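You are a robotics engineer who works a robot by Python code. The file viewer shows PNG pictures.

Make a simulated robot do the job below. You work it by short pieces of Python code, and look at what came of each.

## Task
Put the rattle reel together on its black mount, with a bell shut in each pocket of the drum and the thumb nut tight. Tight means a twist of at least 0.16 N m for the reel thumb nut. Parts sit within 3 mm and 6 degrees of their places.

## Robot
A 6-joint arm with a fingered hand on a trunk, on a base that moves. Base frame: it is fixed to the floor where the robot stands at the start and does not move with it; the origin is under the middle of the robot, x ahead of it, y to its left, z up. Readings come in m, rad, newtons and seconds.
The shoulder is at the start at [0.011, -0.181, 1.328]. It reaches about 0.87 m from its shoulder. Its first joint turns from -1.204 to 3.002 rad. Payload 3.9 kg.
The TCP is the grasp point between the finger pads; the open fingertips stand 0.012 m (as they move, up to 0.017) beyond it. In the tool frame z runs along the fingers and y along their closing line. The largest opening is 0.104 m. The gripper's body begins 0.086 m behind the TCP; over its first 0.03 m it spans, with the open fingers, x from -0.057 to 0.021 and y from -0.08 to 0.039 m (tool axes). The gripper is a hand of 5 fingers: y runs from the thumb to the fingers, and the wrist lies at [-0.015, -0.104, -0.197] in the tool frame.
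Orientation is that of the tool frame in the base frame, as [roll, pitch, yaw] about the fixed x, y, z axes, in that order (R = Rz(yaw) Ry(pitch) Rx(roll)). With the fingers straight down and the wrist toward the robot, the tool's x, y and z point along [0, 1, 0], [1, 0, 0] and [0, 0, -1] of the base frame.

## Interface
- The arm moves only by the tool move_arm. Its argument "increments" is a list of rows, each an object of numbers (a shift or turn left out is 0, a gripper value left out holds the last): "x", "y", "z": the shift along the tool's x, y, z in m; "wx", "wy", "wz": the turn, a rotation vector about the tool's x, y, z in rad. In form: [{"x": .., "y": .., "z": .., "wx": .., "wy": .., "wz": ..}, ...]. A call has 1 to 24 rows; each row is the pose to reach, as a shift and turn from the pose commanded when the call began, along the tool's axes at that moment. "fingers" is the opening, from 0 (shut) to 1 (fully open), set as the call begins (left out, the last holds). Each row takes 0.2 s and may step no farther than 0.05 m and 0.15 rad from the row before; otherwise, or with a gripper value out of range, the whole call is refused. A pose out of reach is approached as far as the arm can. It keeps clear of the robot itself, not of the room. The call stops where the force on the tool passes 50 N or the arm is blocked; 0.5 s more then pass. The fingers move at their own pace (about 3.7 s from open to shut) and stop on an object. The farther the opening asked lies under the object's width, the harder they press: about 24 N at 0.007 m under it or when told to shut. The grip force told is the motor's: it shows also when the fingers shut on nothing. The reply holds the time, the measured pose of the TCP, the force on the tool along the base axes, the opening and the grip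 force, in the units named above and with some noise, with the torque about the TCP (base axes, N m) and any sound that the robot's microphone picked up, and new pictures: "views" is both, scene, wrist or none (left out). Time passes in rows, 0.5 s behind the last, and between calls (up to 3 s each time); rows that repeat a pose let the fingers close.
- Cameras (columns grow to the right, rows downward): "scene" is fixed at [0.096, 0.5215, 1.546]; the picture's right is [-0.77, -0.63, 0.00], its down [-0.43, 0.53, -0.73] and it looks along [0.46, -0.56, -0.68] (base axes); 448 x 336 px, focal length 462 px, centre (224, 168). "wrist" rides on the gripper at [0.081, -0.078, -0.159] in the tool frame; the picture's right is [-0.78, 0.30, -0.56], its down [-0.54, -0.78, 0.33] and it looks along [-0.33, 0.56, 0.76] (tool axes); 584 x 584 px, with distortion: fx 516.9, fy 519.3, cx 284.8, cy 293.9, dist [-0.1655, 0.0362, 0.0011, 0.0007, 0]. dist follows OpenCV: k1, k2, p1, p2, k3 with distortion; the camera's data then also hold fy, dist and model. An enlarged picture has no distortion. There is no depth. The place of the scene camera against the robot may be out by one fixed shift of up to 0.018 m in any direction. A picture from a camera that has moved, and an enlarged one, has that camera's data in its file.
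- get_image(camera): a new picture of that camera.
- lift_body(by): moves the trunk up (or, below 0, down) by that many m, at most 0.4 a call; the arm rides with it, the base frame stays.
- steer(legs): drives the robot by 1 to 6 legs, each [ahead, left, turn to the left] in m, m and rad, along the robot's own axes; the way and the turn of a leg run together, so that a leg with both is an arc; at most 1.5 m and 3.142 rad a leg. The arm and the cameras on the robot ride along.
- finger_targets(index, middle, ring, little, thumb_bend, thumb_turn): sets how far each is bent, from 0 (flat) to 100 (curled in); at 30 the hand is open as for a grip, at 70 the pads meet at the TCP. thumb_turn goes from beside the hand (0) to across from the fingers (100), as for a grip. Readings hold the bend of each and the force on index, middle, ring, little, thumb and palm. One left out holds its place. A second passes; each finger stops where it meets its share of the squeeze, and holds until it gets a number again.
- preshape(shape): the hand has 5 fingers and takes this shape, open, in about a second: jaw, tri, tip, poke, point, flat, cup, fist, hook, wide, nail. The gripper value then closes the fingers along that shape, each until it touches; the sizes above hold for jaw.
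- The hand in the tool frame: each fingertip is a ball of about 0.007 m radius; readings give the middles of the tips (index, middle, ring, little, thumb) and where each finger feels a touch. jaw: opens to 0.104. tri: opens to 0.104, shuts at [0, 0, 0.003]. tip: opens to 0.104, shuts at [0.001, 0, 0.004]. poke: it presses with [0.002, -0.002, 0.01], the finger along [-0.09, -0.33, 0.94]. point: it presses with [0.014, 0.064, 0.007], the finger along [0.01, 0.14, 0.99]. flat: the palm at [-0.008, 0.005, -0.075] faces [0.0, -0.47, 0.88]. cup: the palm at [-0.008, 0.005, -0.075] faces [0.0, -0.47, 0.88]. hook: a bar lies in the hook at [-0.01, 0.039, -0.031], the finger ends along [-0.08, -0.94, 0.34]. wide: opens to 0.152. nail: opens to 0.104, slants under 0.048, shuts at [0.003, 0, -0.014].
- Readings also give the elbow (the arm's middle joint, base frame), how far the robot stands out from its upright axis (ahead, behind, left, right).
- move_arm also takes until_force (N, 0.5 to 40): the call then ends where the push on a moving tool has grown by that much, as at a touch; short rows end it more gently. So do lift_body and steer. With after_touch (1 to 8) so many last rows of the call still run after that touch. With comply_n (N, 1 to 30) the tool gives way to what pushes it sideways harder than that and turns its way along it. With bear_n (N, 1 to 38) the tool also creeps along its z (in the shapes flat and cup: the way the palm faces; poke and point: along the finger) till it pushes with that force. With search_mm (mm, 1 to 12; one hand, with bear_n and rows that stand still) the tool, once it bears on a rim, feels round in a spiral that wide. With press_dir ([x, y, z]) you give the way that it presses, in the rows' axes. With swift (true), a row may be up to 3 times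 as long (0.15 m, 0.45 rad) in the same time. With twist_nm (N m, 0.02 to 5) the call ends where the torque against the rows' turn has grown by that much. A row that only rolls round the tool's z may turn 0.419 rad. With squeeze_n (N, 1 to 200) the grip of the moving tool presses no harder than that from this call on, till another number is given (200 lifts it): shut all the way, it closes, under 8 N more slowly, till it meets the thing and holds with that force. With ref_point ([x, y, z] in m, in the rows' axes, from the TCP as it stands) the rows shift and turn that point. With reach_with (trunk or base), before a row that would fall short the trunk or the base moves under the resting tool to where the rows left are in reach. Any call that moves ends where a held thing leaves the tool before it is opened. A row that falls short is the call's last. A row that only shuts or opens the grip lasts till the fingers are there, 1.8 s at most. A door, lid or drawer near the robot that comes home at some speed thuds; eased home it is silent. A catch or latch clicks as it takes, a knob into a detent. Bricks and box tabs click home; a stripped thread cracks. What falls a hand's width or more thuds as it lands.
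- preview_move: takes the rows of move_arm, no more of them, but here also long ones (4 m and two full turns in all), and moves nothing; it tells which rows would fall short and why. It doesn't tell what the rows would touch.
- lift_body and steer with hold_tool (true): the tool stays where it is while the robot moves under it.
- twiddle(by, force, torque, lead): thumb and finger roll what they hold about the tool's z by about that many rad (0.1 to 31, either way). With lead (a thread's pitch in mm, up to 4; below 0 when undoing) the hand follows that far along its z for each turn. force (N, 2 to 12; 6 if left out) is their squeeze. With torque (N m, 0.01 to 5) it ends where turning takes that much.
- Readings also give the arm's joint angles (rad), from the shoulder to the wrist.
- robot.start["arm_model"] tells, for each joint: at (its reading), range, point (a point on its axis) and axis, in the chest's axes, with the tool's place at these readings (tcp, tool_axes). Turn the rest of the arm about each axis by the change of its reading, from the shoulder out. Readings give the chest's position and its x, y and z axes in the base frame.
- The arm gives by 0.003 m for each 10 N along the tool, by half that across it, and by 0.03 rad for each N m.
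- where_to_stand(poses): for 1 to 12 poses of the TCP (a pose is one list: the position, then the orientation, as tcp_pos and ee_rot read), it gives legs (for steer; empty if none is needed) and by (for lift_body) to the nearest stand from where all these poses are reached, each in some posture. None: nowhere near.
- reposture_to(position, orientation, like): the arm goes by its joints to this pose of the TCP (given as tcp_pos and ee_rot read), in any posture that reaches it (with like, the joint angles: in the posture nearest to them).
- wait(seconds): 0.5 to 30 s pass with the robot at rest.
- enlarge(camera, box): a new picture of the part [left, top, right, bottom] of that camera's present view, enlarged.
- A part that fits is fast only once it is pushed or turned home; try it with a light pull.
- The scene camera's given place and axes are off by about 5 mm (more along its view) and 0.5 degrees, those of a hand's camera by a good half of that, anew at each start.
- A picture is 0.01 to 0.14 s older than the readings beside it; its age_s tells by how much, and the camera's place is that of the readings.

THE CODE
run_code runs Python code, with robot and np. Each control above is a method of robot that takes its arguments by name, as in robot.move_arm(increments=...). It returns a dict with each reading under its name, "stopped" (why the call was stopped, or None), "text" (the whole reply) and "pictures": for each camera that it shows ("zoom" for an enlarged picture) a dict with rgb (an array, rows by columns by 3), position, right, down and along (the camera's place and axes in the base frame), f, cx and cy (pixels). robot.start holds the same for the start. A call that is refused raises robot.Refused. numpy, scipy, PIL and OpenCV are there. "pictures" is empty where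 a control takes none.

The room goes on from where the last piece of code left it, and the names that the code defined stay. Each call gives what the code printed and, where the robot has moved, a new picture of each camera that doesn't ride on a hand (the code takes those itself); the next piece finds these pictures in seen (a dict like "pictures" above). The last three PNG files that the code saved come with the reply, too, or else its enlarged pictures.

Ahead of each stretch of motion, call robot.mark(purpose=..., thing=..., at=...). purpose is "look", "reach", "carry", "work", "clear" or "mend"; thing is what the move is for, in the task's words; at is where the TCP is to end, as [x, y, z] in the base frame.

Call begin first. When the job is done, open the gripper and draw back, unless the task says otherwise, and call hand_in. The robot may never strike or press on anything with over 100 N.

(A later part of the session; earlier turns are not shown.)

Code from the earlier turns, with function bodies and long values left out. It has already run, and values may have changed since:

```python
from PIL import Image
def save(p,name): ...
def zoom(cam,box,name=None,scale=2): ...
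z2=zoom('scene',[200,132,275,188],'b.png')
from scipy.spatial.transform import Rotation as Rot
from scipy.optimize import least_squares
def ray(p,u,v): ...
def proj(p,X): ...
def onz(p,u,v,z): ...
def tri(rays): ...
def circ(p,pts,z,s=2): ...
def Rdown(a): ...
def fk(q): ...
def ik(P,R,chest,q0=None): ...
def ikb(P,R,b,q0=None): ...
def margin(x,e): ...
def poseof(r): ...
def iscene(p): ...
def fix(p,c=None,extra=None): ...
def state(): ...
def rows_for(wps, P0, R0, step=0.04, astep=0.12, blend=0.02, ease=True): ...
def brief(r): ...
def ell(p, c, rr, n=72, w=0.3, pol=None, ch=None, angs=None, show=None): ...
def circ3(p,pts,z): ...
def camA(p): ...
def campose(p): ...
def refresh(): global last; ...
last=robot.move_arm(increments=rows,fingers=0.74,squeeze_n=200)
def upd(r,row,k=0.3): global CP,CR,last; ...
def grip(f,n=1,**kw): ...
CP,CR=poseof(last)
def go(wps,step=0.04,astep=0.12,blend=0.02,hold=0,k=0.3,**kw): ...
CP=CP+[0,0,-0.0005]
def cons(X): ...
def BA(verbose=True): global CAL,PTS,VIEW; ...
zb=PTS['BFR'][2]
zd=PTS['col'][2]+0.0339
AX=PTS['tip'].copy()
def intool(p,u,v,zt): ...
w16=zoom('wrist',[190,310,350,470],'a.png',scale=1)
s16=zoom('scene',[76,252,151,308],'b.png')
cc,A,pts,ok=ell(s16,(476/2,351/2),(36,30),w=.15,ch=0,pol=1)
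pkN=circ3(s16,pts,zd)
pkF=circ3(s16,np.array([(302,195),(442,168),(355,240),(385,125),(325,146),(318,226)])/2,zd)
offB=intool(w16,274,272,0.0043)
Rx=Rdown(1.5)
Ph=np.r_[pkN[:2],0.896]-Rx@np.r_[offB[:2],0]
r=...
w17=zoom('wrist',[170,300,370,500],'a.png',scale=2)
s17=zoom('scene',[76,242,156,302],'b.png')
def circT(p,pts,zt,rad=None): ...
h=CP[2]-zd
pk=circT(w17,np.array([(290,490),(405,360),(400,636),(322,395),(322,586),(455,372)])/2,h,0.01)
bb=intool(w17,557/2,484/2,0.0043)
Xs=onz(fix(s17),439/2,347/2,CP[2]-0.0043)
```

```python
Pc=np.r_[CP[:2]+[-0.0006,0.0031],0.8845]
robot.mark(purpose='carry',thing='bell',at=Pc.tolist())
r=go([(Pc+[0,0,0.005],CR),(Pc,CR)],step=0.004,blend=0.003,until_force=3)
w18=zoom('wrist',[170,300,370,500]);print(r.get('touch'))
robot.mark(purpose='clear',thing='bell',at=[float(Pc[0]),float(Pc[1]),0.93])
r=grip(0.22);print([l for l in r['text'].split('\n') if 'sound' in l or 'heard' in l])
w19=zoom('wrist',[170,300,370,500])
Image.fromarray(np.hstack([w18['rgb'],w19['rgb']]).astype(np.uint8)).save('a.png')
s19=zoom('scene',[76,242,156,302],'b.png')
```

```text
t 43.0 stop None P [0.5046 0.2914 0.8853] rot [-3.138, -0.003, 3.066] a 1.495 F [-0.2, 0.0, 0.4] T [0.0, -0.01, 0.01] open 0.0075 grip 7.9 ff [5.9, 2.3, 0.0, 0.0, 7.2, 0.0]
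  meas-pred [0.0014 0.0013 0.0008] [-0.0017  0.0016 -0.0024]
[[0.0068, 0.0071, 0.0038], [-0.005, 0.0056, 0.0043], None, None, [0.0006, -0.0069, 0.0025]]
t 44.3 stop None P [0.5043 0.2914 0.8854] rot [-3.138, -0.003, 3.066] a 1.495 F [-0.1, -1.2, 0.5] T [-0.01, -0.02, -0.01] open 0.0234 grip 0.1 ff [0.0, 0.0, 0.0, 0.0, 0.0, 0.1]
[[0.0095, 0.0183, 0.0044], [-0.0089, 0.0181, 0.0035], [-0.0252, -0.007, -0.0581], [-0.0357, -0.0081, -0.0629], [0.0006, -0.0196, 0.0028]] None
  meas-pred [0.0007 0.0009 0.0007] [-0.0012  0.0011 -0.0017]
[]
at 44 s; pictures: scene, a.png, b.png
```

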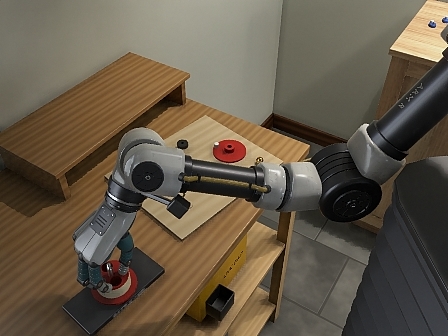

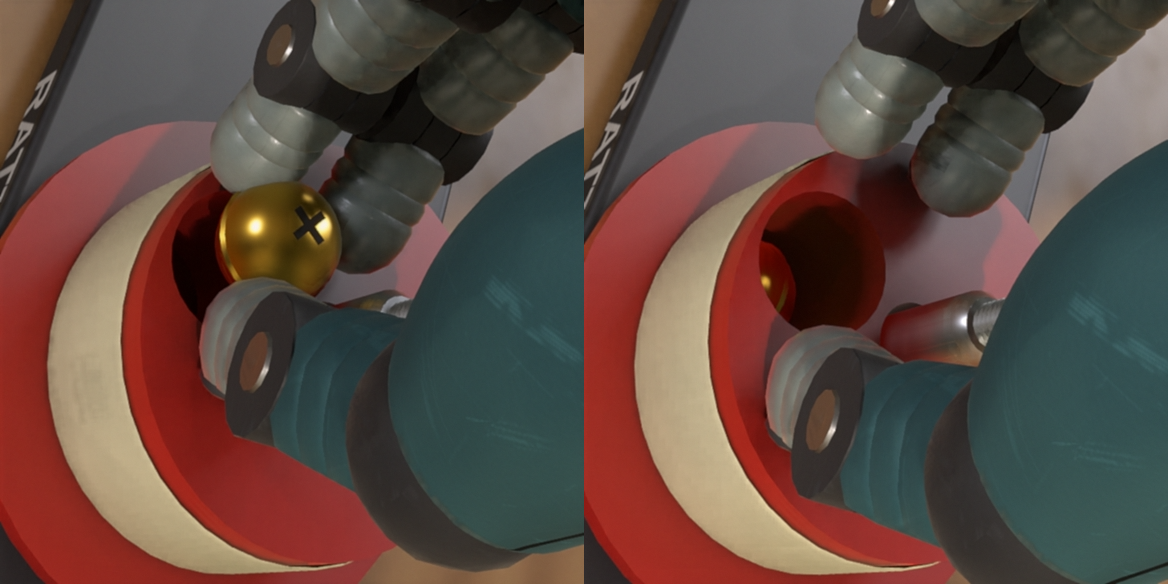

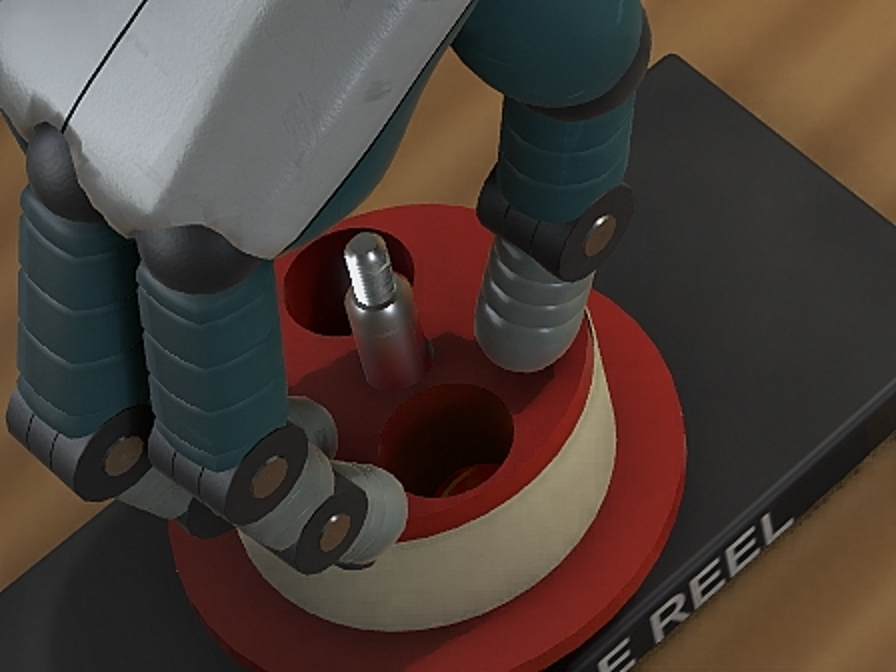

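```python
b1=onz(fix(z2),714.5/2,339/2,zb+0.008);print(b1,onz(fix(z2),603/2,523/2,zb+0.008))
Rx=Rdown(-0.2);Pb=np.r_[b1[:2],0.856]-Rx@[0,0.0012,0]
robot.mark(purpose='reach',thing='bell',at=[float(Pb[0]),float(Pb[1]),0.84])
r=go([(CP+[0,0,0.04],CR),(np.array([0.51,0.18,0.93]),Rdown(1.1)),(Pb+[0,0.02,0.03],Rdown(-0.17)),(Pb,Rx)],step=0.036,astep=0.135,blend=0.015,fingers=0.27,k=0.5);print(r['fingertips'])
w20=zoom('wrist',[170,310,350,490],'a.png',scale=1)
s20=zoom('scene',[220,128,295,184],'b.png')
```

```text
[ 0.5153 -0.1496  0.8349] [ 0.5013 -0.0948  0.8349]
t 48.2 stop None P [ 0.5106 -0.1529  0.8558] rot [-3.142, -0.004, 1.373] a -0.198 F [-0.4, 0.5, 0.1] T [0.01, 0.0, -0.02] open 0.0282 grip 0.0 ff [0.0, 0.0, 0.0, 0.0, 0.1, 0.1]
  meas-pred [-0.0035 -0.0036 -0.0002] [ 0.0038 -0.0012  0.0022]
[[0.0093, 0.0209, 0.0044], [-0.0091, 0.021, 0.0044], [-0.0251, -0.0073, -0.0564], [-0.038, -0.0083, -0.062], [-0.0004, -0.022, 0.003]]
at 48 s; pictures: scene, a.png, b.png
```

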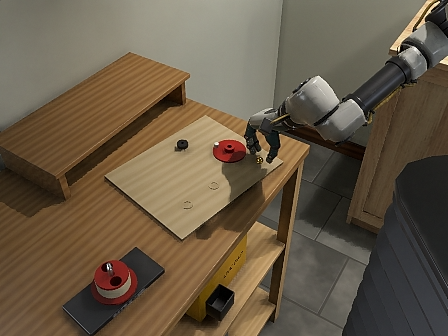

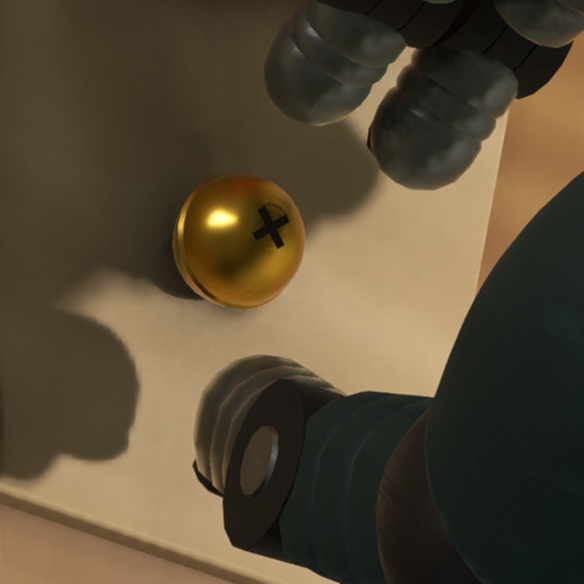

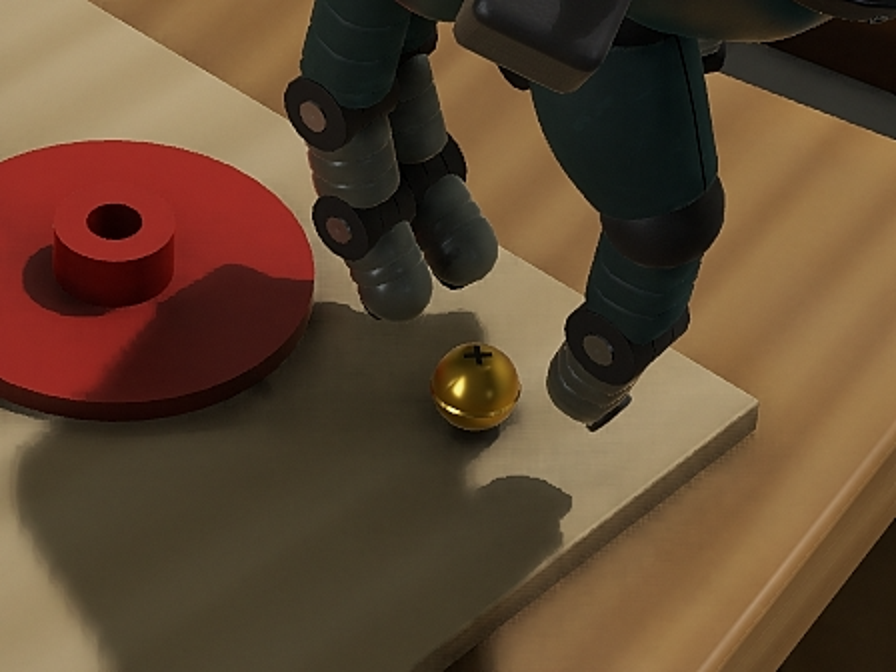

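```python
def fuse(p):
    global CP,CR
    P,R=campose(p);Pm,Rm=poseof(last)
    CP=(P+Pm)/2*0.8+0.2*CP;CR=Rot.from_matrix([R,Rm,CR]).mean().as_matrix();print('fused',CP,Rot.from_matrix(CR).as_euler('xyz'),'cam',P)
fuse(w20)
b=intool(w20,239,242,CP[2]-zb-0.008);X=CP+CR@b;print(b,X,b1)
Pg=np.r_[X[:2],0.8397]-Rx@[0.0003,0.0008,0]
robot.mark(purpose='reach',thing='bell',at=Pg.tolist())
r=go([(Pg+[0,0,0.009],Rx),(Pg,Rx)],step=0.005,blend=0.004,until_force=2.5);print(r.get('touch'))
w21=zoom('wrist',[190,310,350,470],'a.png',scale=1)
```

```text
fused [ 0.5111 -0.1523  0.8559] [ 3.1409 -0.0026  1.3723] cam [ 0.511  -0.1523  0.8561]
[0.0029 0.0032 0.021 ] [ 0.5148 -0.15    0.8349] [ 0.5153 -0.1496  0.8349]
t 50.8 stop stopped in row 5: the force on the tool changed by as much as was asked; the commanded pose now lies on the row's line, as far along as the tool got P [ 0.5157 -0.1465  0.8403] rot [3.139, 0.0, 1.366] a -0.205 F [-0.4, -0.8, 0.9] T [0.0, 0.02, 0.0] open 0.0287 grip 0.1 ff [0.0, 0.0, 0.0, 0.1, 1.0, 0.0]
  > stopped in row 5: the force on the tool changed by as much as was asked; the commanded pose now lies on the row's line, as far along as the tool got
[None, None, None, None, [0.0037, -0.0248, 0.0118]]
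at 51 s; pictures: scene, a.png
```

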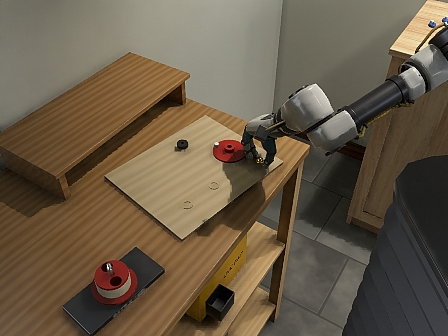

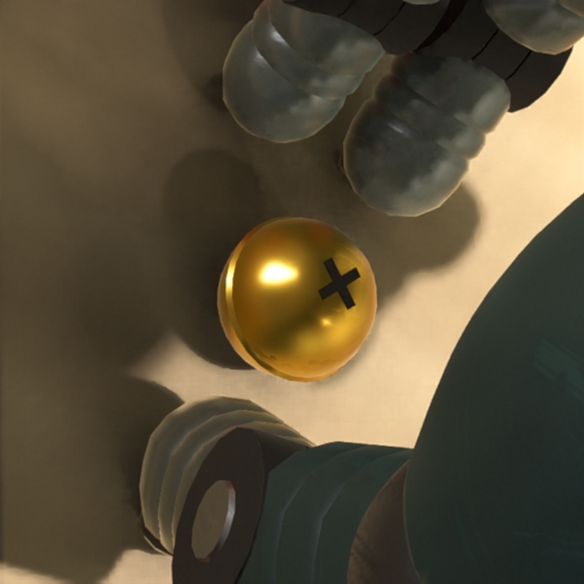

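```python
fuse(w21)
b=intool(w21,298,298,0.004);print(b)
row={'x':float(b[0]-0.0003),'y':float(b[1]-0.001),'z':-0.001}
r=robot.move_arm(increments=[row]*6,fingers=0.0,squeeze_n=8);brief(r);upd(r,row);print(r['fingertips'],r.get('touch'))
w22=zoom('wrist',[190,310,350,470],'a.png',scale=1)
s22=zoom('scene',[76,252,151,308],'b.png')
```

```text
fused [ 0.5154 -0.1472  0.8399] [ 3.1395 -0.0005  1.3659] cam [ 0.5149 -0.1483  0.8394]
[-0.002  -0.0008  0.004 ]
t 52.4 stop None P [ 0.5138 -0.149   0.8412] rot [3.139, 0.0, 1.365] a -0.206 F [0.2, 0.7, 0.6] T [0.0, -0.02, -0.01] open 0.0103 grip 6.1 ff [2.9, 2.5, 0.1, 0.1, 4.4, 0.0]
  meas-pred [0.0006 0.0001 0.0003] [-0.0006 -0.0004 -0.0009]
[[0.0088, 0.0133, 0.0036], [-0.0086, 0.0112, 0.0041], [-0.0252, -0.0071, -0.0605], [-0.0366, -0.0077, -0.0662], [0.0003, -0.0119, 0.0027]] [[0.0054, 0.008, 0.0045], [-0.0048, 0.0069, 0.0035], None, None, [0.001, -0.0061, 0.0031]]
at 52 s; pictures: scene, a.png, b.png
```

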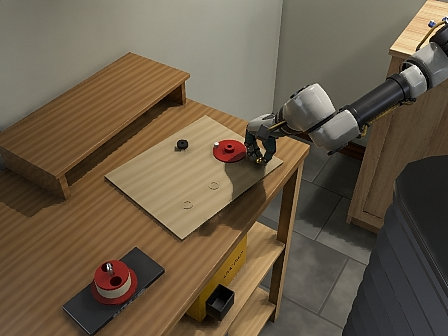

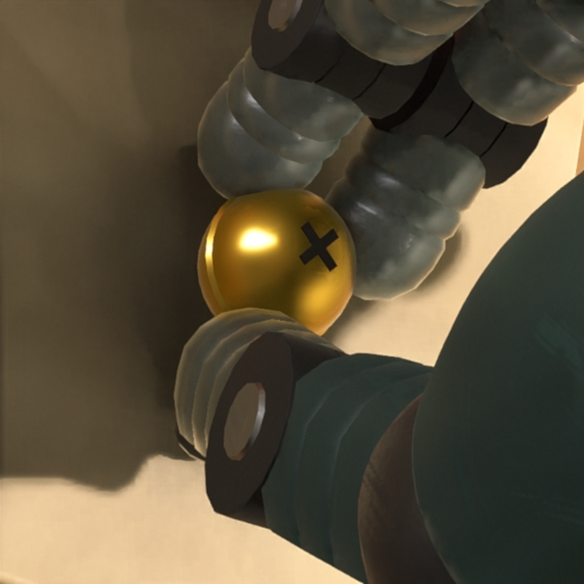

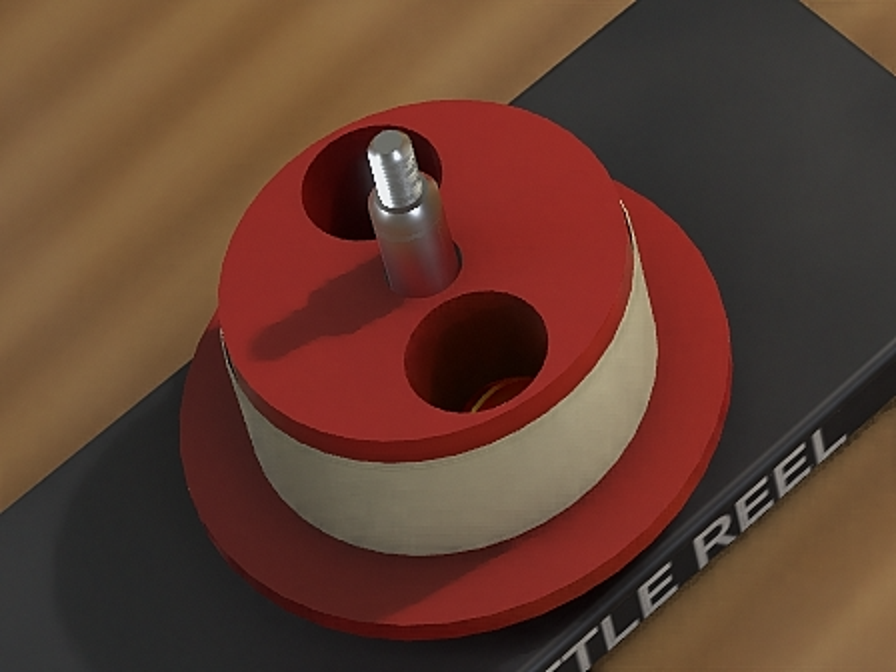

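```python
offB=intool(w22,277,269,0.005);print(offB)
Rx=Rdown(1.05);Ph=np.r_[pkF[:2],0.902]-Rx@np.r_[offB[:2],0]
robot.mark(purpose='carry',thing='bell',at=[float(Ph[0]),float(Ph[1]),0.885])
r=go([(CP+[0,0.003,0.02],CR),(np.array([0.52,-0.03,0.905]),Rdown(0.18)),(Ph+[0,-0.04,0.028],Rdown(0.99)),(Ph+[0,0,0.018],Rx),(Ph,Rx)],step=0.028,astep=0.11,blend=0.012,k=0.5);print(r['fingertips'],r.get('touch'))
w23=zoom('wrist',[170,300,370,500],'a.png',scale=2)
s23=zoom('scene',[72,232,152,292],'b.png')
```

```text
[0.001  0.0013 0.005 ]
t 57.2 stop None P [0.5373 0.2777 0.9007] rot [3.139, -0.001, 2.621] a 1.050 F [0.2, -0.3, -0.6] T [0.0, -0.01, -0.01] open 0.0111 grip 5.8 ff [2.7, 1.8, 0.0, 0.0, 4.1, 0.1]
  meas-pred [ 0.0017 -0.0001 -0.0013] [ 0.0027 -0.0004  0.0002]
[[0.0088, 0.0133, 0.0036], [-0.0094, 0.0091, 0.0042], [-0.0252, -0.0032, -0.0655], [-0.0368, -0.006, -0.0694], [0.0012, -0.012, 0.0022]] [[0.007, 0.0081, 0.0041], [-0.0047, 0.0055, 0.0035], None, None, [0.001, -0.006, 0.0026]]
at 57 s; pictures: scene, a.png, b.png
```

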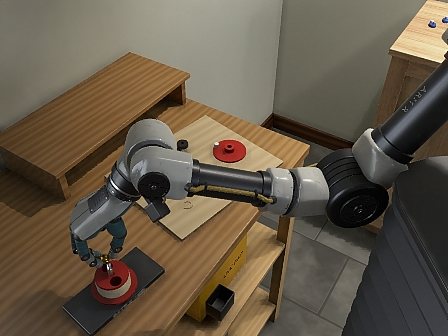

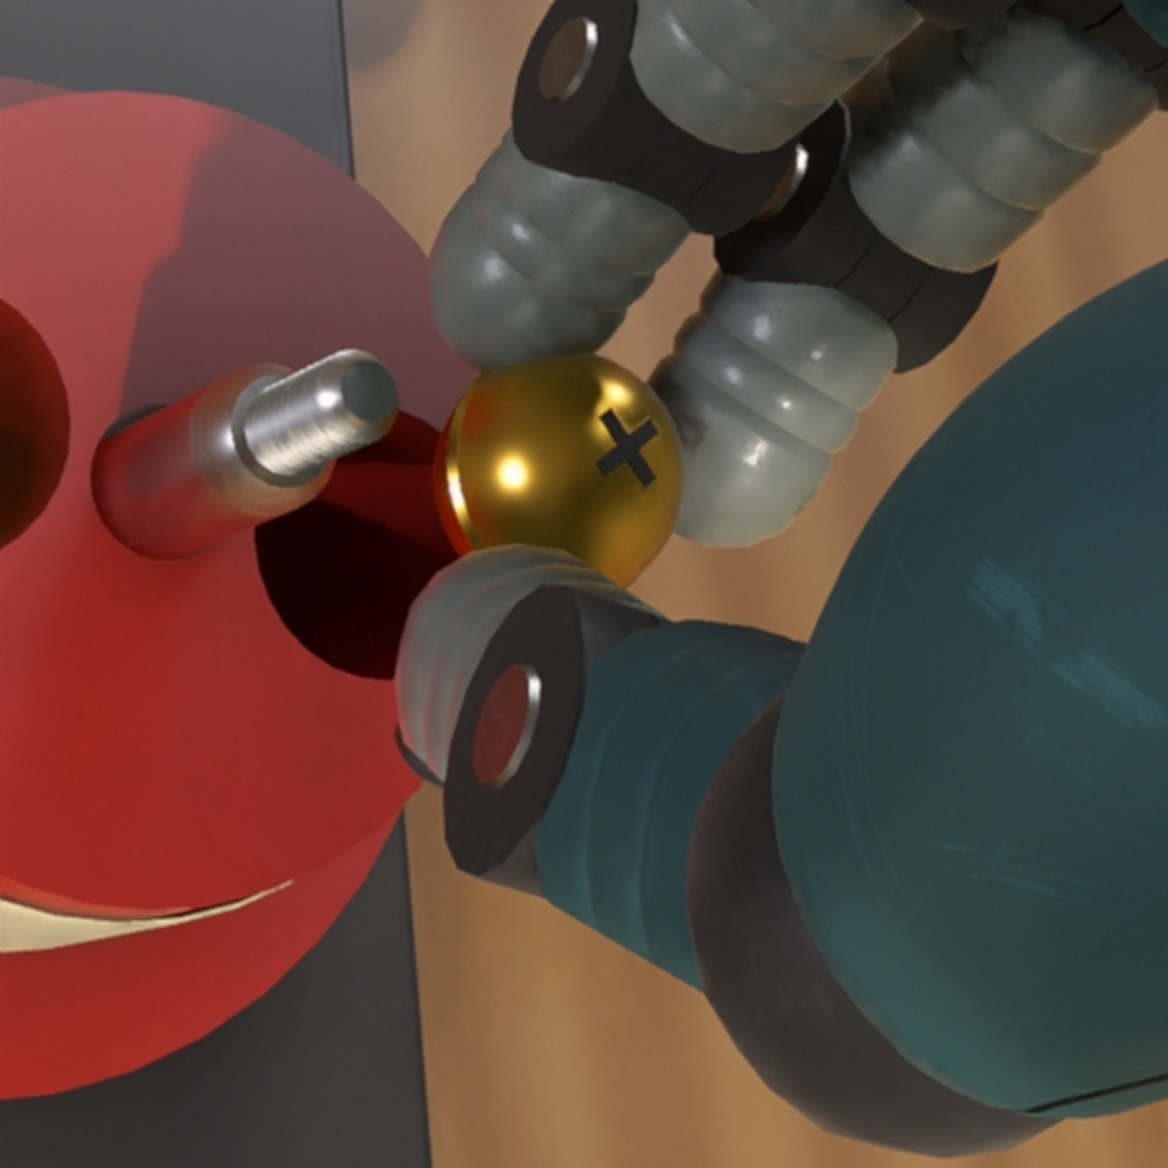

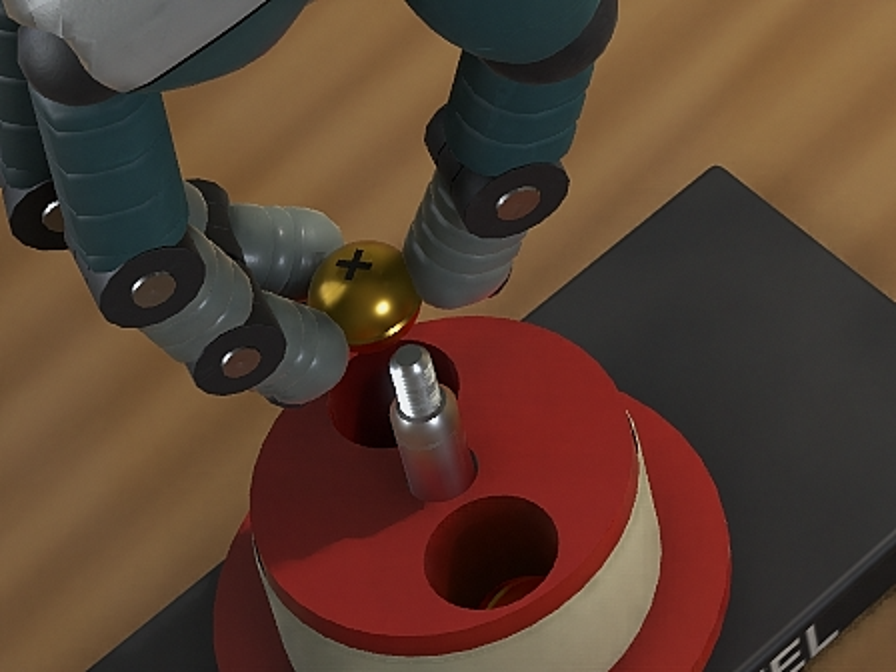

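```python
fuse(w23)
h=CP[2]-zd
pk=circT(w23,np.array([(255,540),(380,679),(300,643),(420,418),(266,592),(340,670)])/2,h,0.01);bb=intool(w23,559/2,479/2,0.005);d1=(CR@np.r_[pk[:2]-bb[:2],h-0.005])[:2];print(pk,bb,d1)
Xs=onz(fix(s23),365/2,296/2,CP[2]-0.005);d2=pkF[:2]-Xs[:2];print(Xs,d2)
print('tip by wrist',CP+CR@intool(w23,368/2,391/2,CP[2]-AX[2]),AX)
assert np.linalg.norm(d1-d2)<0.0015
Pc=np.r_[CP[:2]+0.8*(d1+d2)/2,0.8847]
robot.mark(purpose='carry',thing='bell',at=Pc.tolist())
r=go([(Pc+[0,0,0.007],CR),(Pc,CR)],step=0.005,blend=0.003,until_force=3)
w24=zoom('wrist',[170,300,370,500]);print(r.get('touch'))
if not r['stopped']:
    robot.mark(purpose='clear',thing='bell',at=[float(Pc[0]),float(Pc[1]),0.93])
    r=grip(0.22)
w25=zoom('wrist',[170,300,370,500])
Image.fromarray(np.hstack([w24['rgb'],w25['rgb']]).astype(np.uint8)).save('a.png')
s25=zoom('scene',[72,236,152,296],'b.png')
```

```text
fused [0.5363 0.2774 0.9006] [ 3.14   -0.0005  2.6207] cam [0.5351 0.277  0.9001]
[0.0018 0.0017 0.01   0.    ] [0.0013 0.0015 0.005 ] [-0.0004  0.0005]
[0.536  0.2793 0.8956] [-0.0005  0.0001]
tip by wrist [0.5193 0.2843 0.9004] [0.5189 0.2842 0.9004]
t 58.7 stop None P [0.535  0.2783 0.8848] rot [3.141, -0.002, 2.621] a 1.050 F [-0.4, -0.6, -0.3] T [-0.04, -0.01, 0.0] open 0.0111 grip 5.7 ff [2.7, 1.8, 0.1, 0.0, 4.0, 0.0]
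  meas-pred [-0.0009  0.0006  0.0001] [-0.0001  0.0018  0.0003]
[[0.0068, 0.0083, 0.0037], [-0.0049, 0.0062, 0.0026], None, None, [0.0011, -0.0059, 0.0037]]
t 60.1 stop None P [0.5351 0.2784 0.885 ] rot [3.141, -0.002, 2.621] a 1.050 F [0.5, 0.6, -0.3] T [0.0, -0.02, -0.01] open 0.0241 grip 0.0 ff [0.0, 0.1, 0.0, 0.0, 0.0, 0.0]
[[0.0088, 0.0181, 0.0036], [-0.0086, 0.0174, 0.0041], [-0.0254, -0.0073, -0.058], [-0.0374, -0.007, -0.0645], [-0.0004, -0.019, 0.0022]] None
  meas-pred [-0.0005  0.0005  0.0003] [-0.0001  0.0013  0.0002]
at 60 s; pictures: scene, a.png, b.png
```

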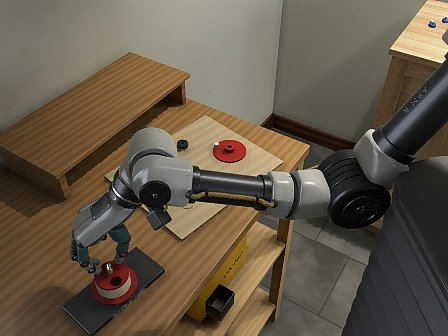

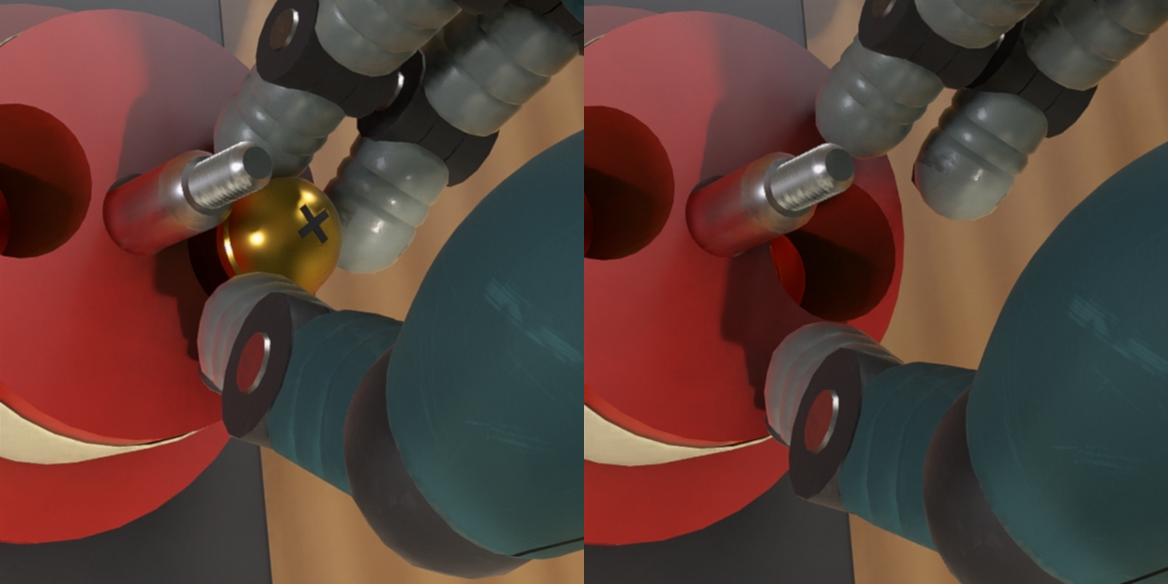

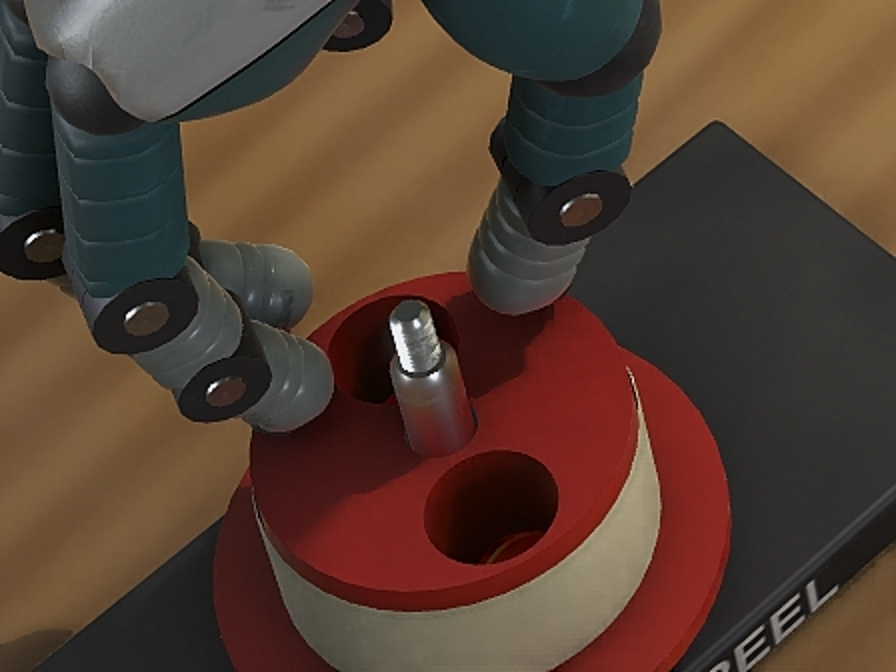

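```python
H=PTS['hub'];print(circ3(z2,np.array([(293,175),(415,175),(354,135),(354,214)])/2,H[2]))
print('knob',onz(fix(z2),197/2,178/2,zb+0.0045)-H,[onz(fix(z2),197/2,138/2,zb+h)-H for h in (0.016,0.018)])
Rx=Rdown(-0.65);Pb=np.r_[H[:2],0.866]
robot.mark(purpose='reach',thing='reel cover',at=[float(Pb[0]),float(Pb[1]),0.844])
r=go([(CP+[0.002,0,0.04],CR),(np.array([0.555,0.18,0.93]),Rdown(0.72)),(Pb+[0,0.02,0.025],Rdown(-0.62)),(Pb,Rx)],step=0.036,astep=0.135,blend=0.015,fingers=0.33,k=0.5);print(r['fingertips'])
w26=zoom('wrist',[130,280,370,520],'a.png',scale=2)
s26=zoom('scene',[190,112,270,172],'b.png')
fuse(w26)
```

```text
[ 0.593  -0.1352  0.012   0.    ]
knob [ 0.0325  0.0093 -0.0126] [array([ 0.0316,  0.0103, -0.0011]), array([0.0301, 0.0121, 0.0009])]
t 64.6 stop None P [ 0.594  -0.136   0.8692] rot [-3.14, -0.001, 0.923] a -0.648 F [-0.1, 0.3, 0.4] T [0.01, 0.02, 0.02] open 0.0359 grip 0.1 ff [0.0, 0.0, 0.0, 0.0, 0.1, 0.0]
  meas-pred [ 0.0009 -0.0007  0.0032] [0.0018 0.0007 0.0022]
[[0.0095, 0.024, 0.0039], [-0.0089, 0.0246, 0.0039], [-0.0246, -0.008, -0.0548], [-0.0368, -0.0081, -0.0622], [-0.0004, -0.0249, 0.003]]
fused [ 0.5937 -0.136   0.8685] [-3.1407 -0.0007  0.9219] cam [ 0.5935 -0.1361  0.8683]
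at 65 s; pictures: scene, a.png, b.png
```

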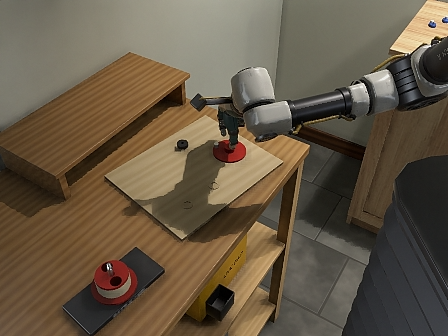

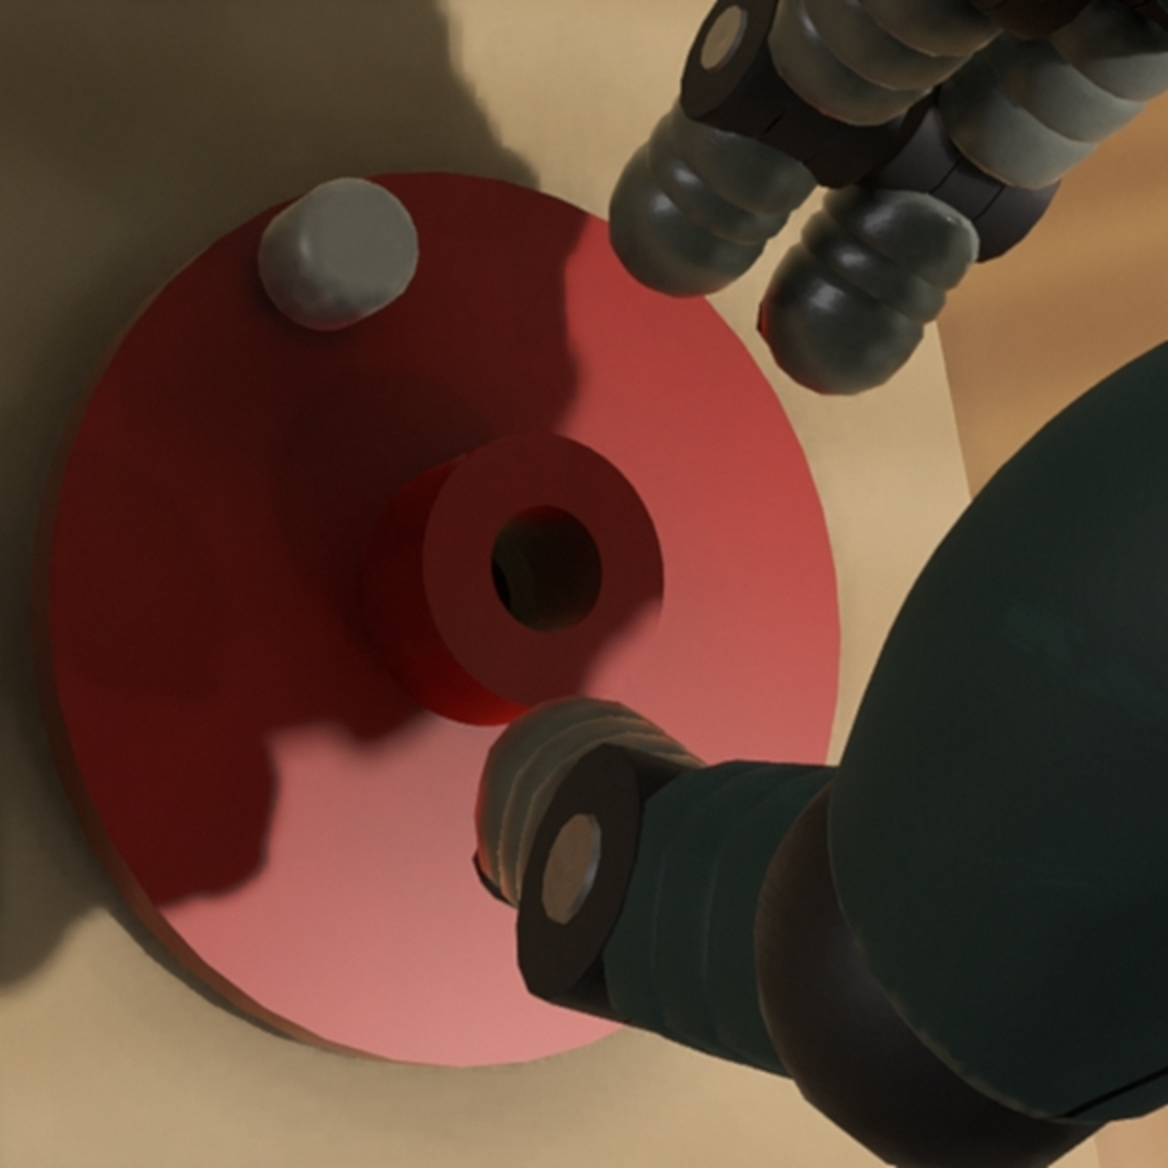

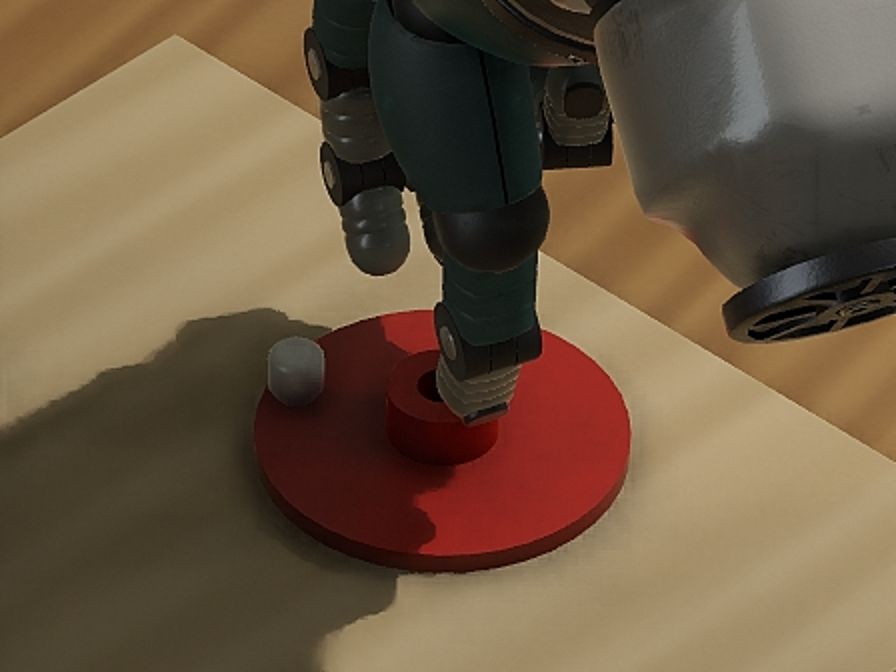

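```python
cc,A,pts,ok=ell(w26,(546/2,568/2),(27.5,31.5),w=.15,ch=0,pol=1);hb=circT(w26,pts,CP[2]-H[2]);X=CP+CR@np.r_[hb[:2],CP[2]-H[2]];print(ok,hb,X,H)
print('plate',circT(w26,np.array([(48,610),(840,640),(420,172),(460,1067),(750,350),(160,905)])/2,CP[2]-0.8314))
p=zoom('wrist',[200,350,290,440]);Image.fromarray(np.clip((np.asarray(p['rgb'])/255.)**0.5*300,0,255).astype(np.uint8)).save('b.png')
Pg=np.r_[(X[:2]+H[:2])/2,0.8447]-Rx@[0.0003,0.0005,0]
robot.mark(purpose='reach',thing='reel cover',at=Pg.tolist())
r=go([(Pg+[0,0,0.012],Rx),(Pg,Rx)],step=0.005,blend=0.004,until_force=2.5);print(r.get('touch'))
w27=zoom('wrist',[150,270,390,510],'a.png',scale=1);fuse(w27)
```

```text
1.0 [ 0.     -0.0012  0.0055  0.0001] [ 0.5927 -0.1352  0.844 ] [ 0.5931 -0.1353  0.844 ]
plate [-0.0002 -0.0009  0.04    0.0001]
t 66.2 stop None P [ 0.5931 -0.1352  0.8446] rot [-3.14, 0.001, 0.923] a -0.648 F [0.4, 0.6, -0.2] T [0.02, 0.04, -0.01] open 0.0359 grip 0.0 ff [0.2, 0.0, 0.1, 0.0, 0.0, 0.1]
  meas-pred [ 0.0008 -0.     -0.0001] [0.0002 0.0019 0.0022]
None
fused [ 0.5926 -0.1353  0.8447] [-3.1401  0.0009  0.9214] cam [ 0.5922 -0.1354  0.8448]
at 66 s; pictures: scene, b.png, a.png
```

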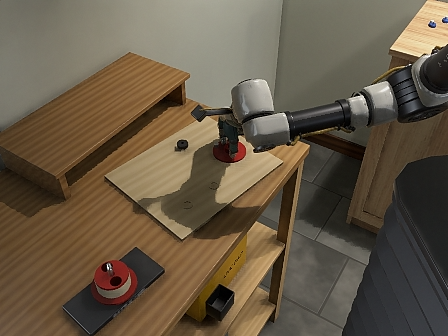

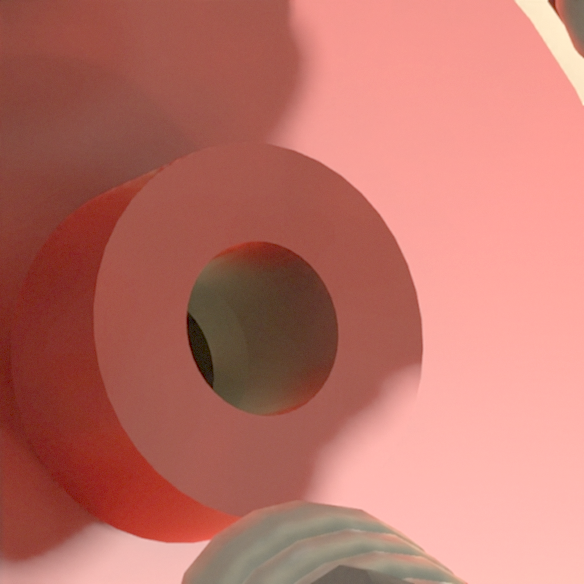

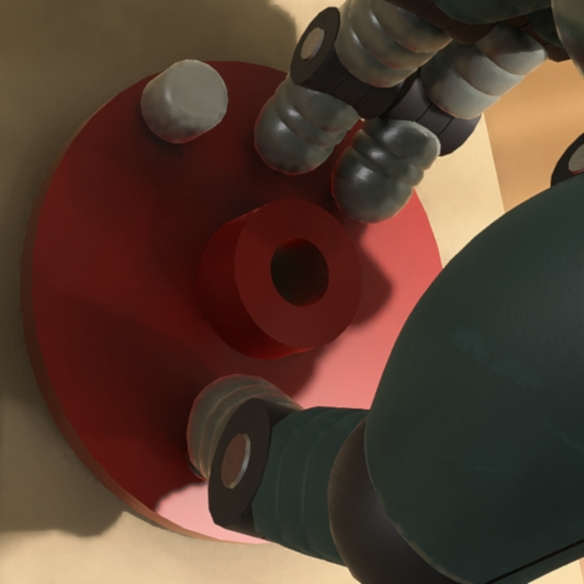

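```python
cc,A,pts,ok=ell(w27,(300,272),(29,33),w=.15,ch=0,pol=1);print(circT(w27,pts,CP[2]-H[2]))
r=grip(0.11,squeeze_n=12)
w28=zoom('wrist',[150,270,390,510]);zC=CP[2]-H[2];tiltC=CR.copy();aC=-0.649
robot.mark(purpose='carry',thing='reel cover',at=[0.519,0.284,0.889])
r=go([(CP+[0,0,0.014],CR)],step=0.006);print(r['fingertips'],r.get('touch'))
w29=zoom('wrist',[150,270,390,510])
Image.fromarray(np.hstack([w28['rgb'],w29['rgb']]).astype(np.uint8)).save('a.png')
s29=zoom('scene',[190,112,270,172],'b.png')
s30=zoom('scene',[76,252,151,308],'c.png')
```

```text
[0.0001 0.0007 0.0054 0.0001]
t 67.4 stop None P [ 0.5931 -0.1351  0.8446] rot [-3.14, -0.001, 0.923] a -0.648 F [0.0, 0.3, 0.9] T [0.01, 0.0, -0.01] open 0.0197 grip 12.2 ff [4.5, 4.0, 0.0, 0.0, 9.1, 0.0]
[[0.0089, 0.0163, 0.0038], [-0.0085, 0.0152, 0.0036], [-0.0247, -0.0075, -0.0612], [-0.0365, -0.0075, -0.0667], [0.001, -0.0157, 0.0019]] [[0.0054, 0.0119, 0.0032], [-0.0068, 0.0109, 0.0036], None, None, [0.0013, -0.01, 0.0021]]
  meas-pred [ 0.0005  0.0002 -0.0001] [ 0.0016 -0.001   0.0016]
t 68.7 stop None P [ 0.5911 -0.1337  0.8589] rot [-3.14, -0.001, 0.923] a -0.648 F [-0.3, 0.1, 0.1] T [0.03, 0.02, 0.01] open 0.0194 grip 12.1 ff [4.4, 4.5, 0.0, 0.0, 9.2, 0.0]
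  meas-pred [-0.0017  0.0015  0.0002] [ 0.0011 -0.0007  0.0011]
[[0.0089, 0.0163, 0.0038], [-0.0085, 0.0152, 0.0036], [-0.0253, -0.005, -0.0652], [-0.0371, -0.0056, -0.0694], [0.0006, -0.0162, 0.0022]] [[0.0063, 0.0113, 0.0039], [-0.0071, 0.0101, 0.003], None, None, [0.001, -0.0104, 0.0023]]
at 69 s; pictures: scene, a.png, b.png, c.png
```

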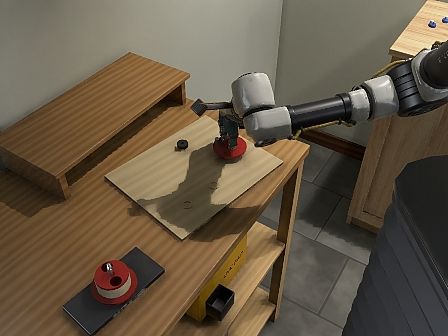

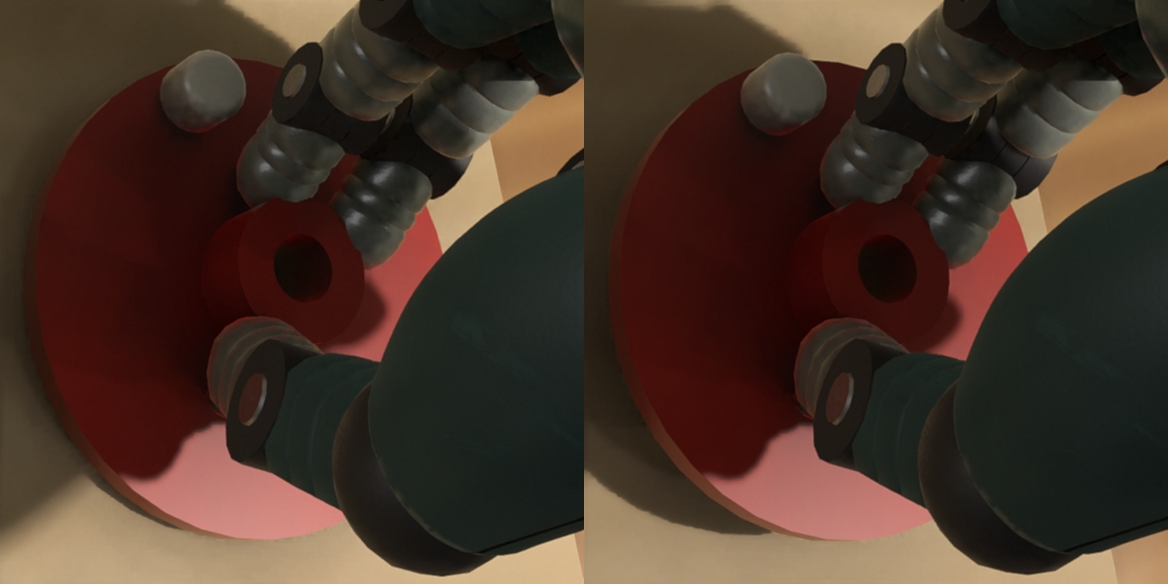

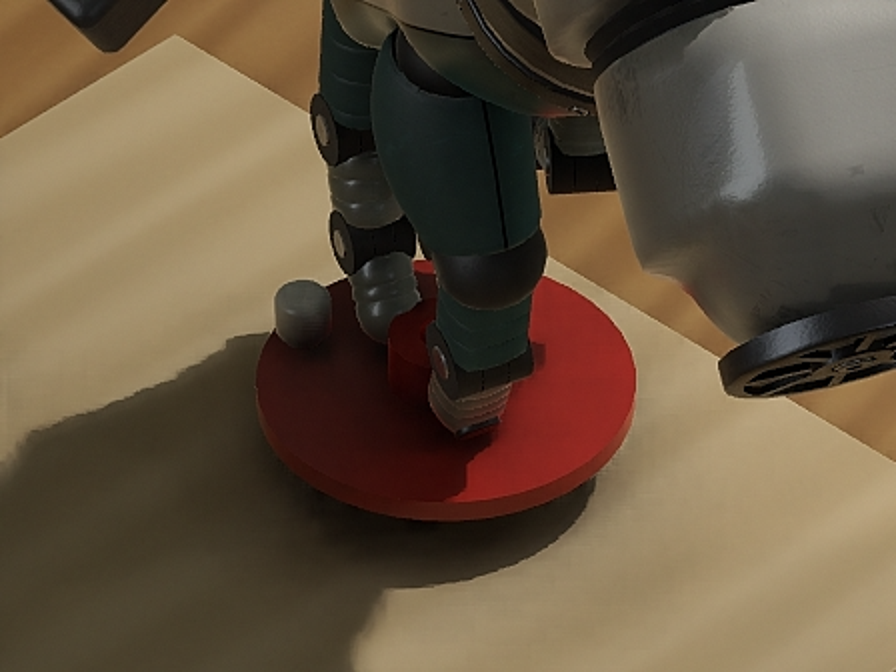

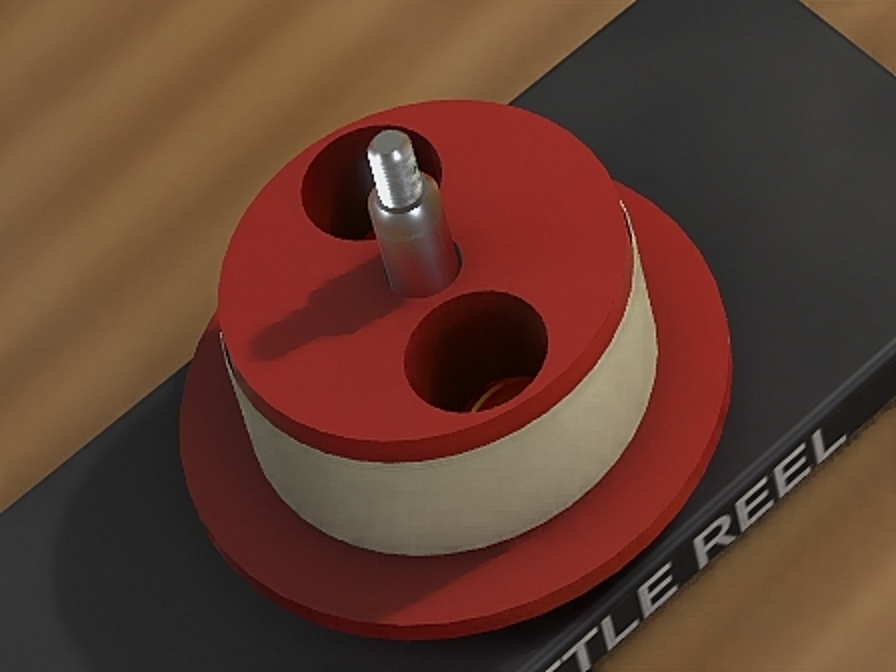

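```python
cc,A,pts,ok=ell(w29,(303,268),(29,33),w=.15,ch=0,pol=1);offC=np.r_[circT(w29,pts,zC)[:2],zC];print(offC)
Rx=Rdown(0.9);Ph=np.r_[AX[:2],0.925]-Rx@np.r_[offC[:2],0]
robot.mark(purpose='carry',thing='reel cover',at=[float(Ph[0]),float(Ph[1]),0.889])
r=go([(np.array([0.578,-0.05,0.915]),Rdown(-0.3)),(Ph+[0.004,-0.025,0.014],Rdown(0.87)),(Ph,Rx)],step=0.025,astep=0.11,blend=0.02,k=0.5);print(r['fingertips'],r.get('touch'))
w31=zoom('wrist',[110,270,370,530],'a.png',scale=2)
s31=zoom('scene',[62,228,162,308],'b.png')
fuse(w31)
```

```text
[-0.0002  0.0016  0.0007]
t 73.7 stop None P [0.517  0.2832 0.9225] rot [-3.136, 0.003, 2.473] a 0.902 F [0.4, 0.3, 0.0] T [0.03, -0.02, 0.02] open 0.0188 grip 12.2 ff [5.0, 5.0, 0.0, 0.1, 9.7, 0.1]
  meas-pred [-0.0007  0.0001 -0.0025] [-0.0062  0.0011  0.0022]
[[0.0092, 0.0147, 0.0044], [-0.0085, 0.0152, 0.0036], [-0.0249, -0.0041, -0.0641], [-0.0371, -0.0047, -0.0702], [-0.0006, -0.0166, 0.0016]] [[0.0065, 0.0108, 0.0042], [-0.0062, 0.011, 0.0026], None, None, [0.0001, -0.011, 0.0018]]
fused [0.5171 0.2826 0.923 ] [-3.1368  0.0027  2.4724] cam [0.517  0.2818 0.9231]
at 74 s; pictures: scene, a.png, b.png
```

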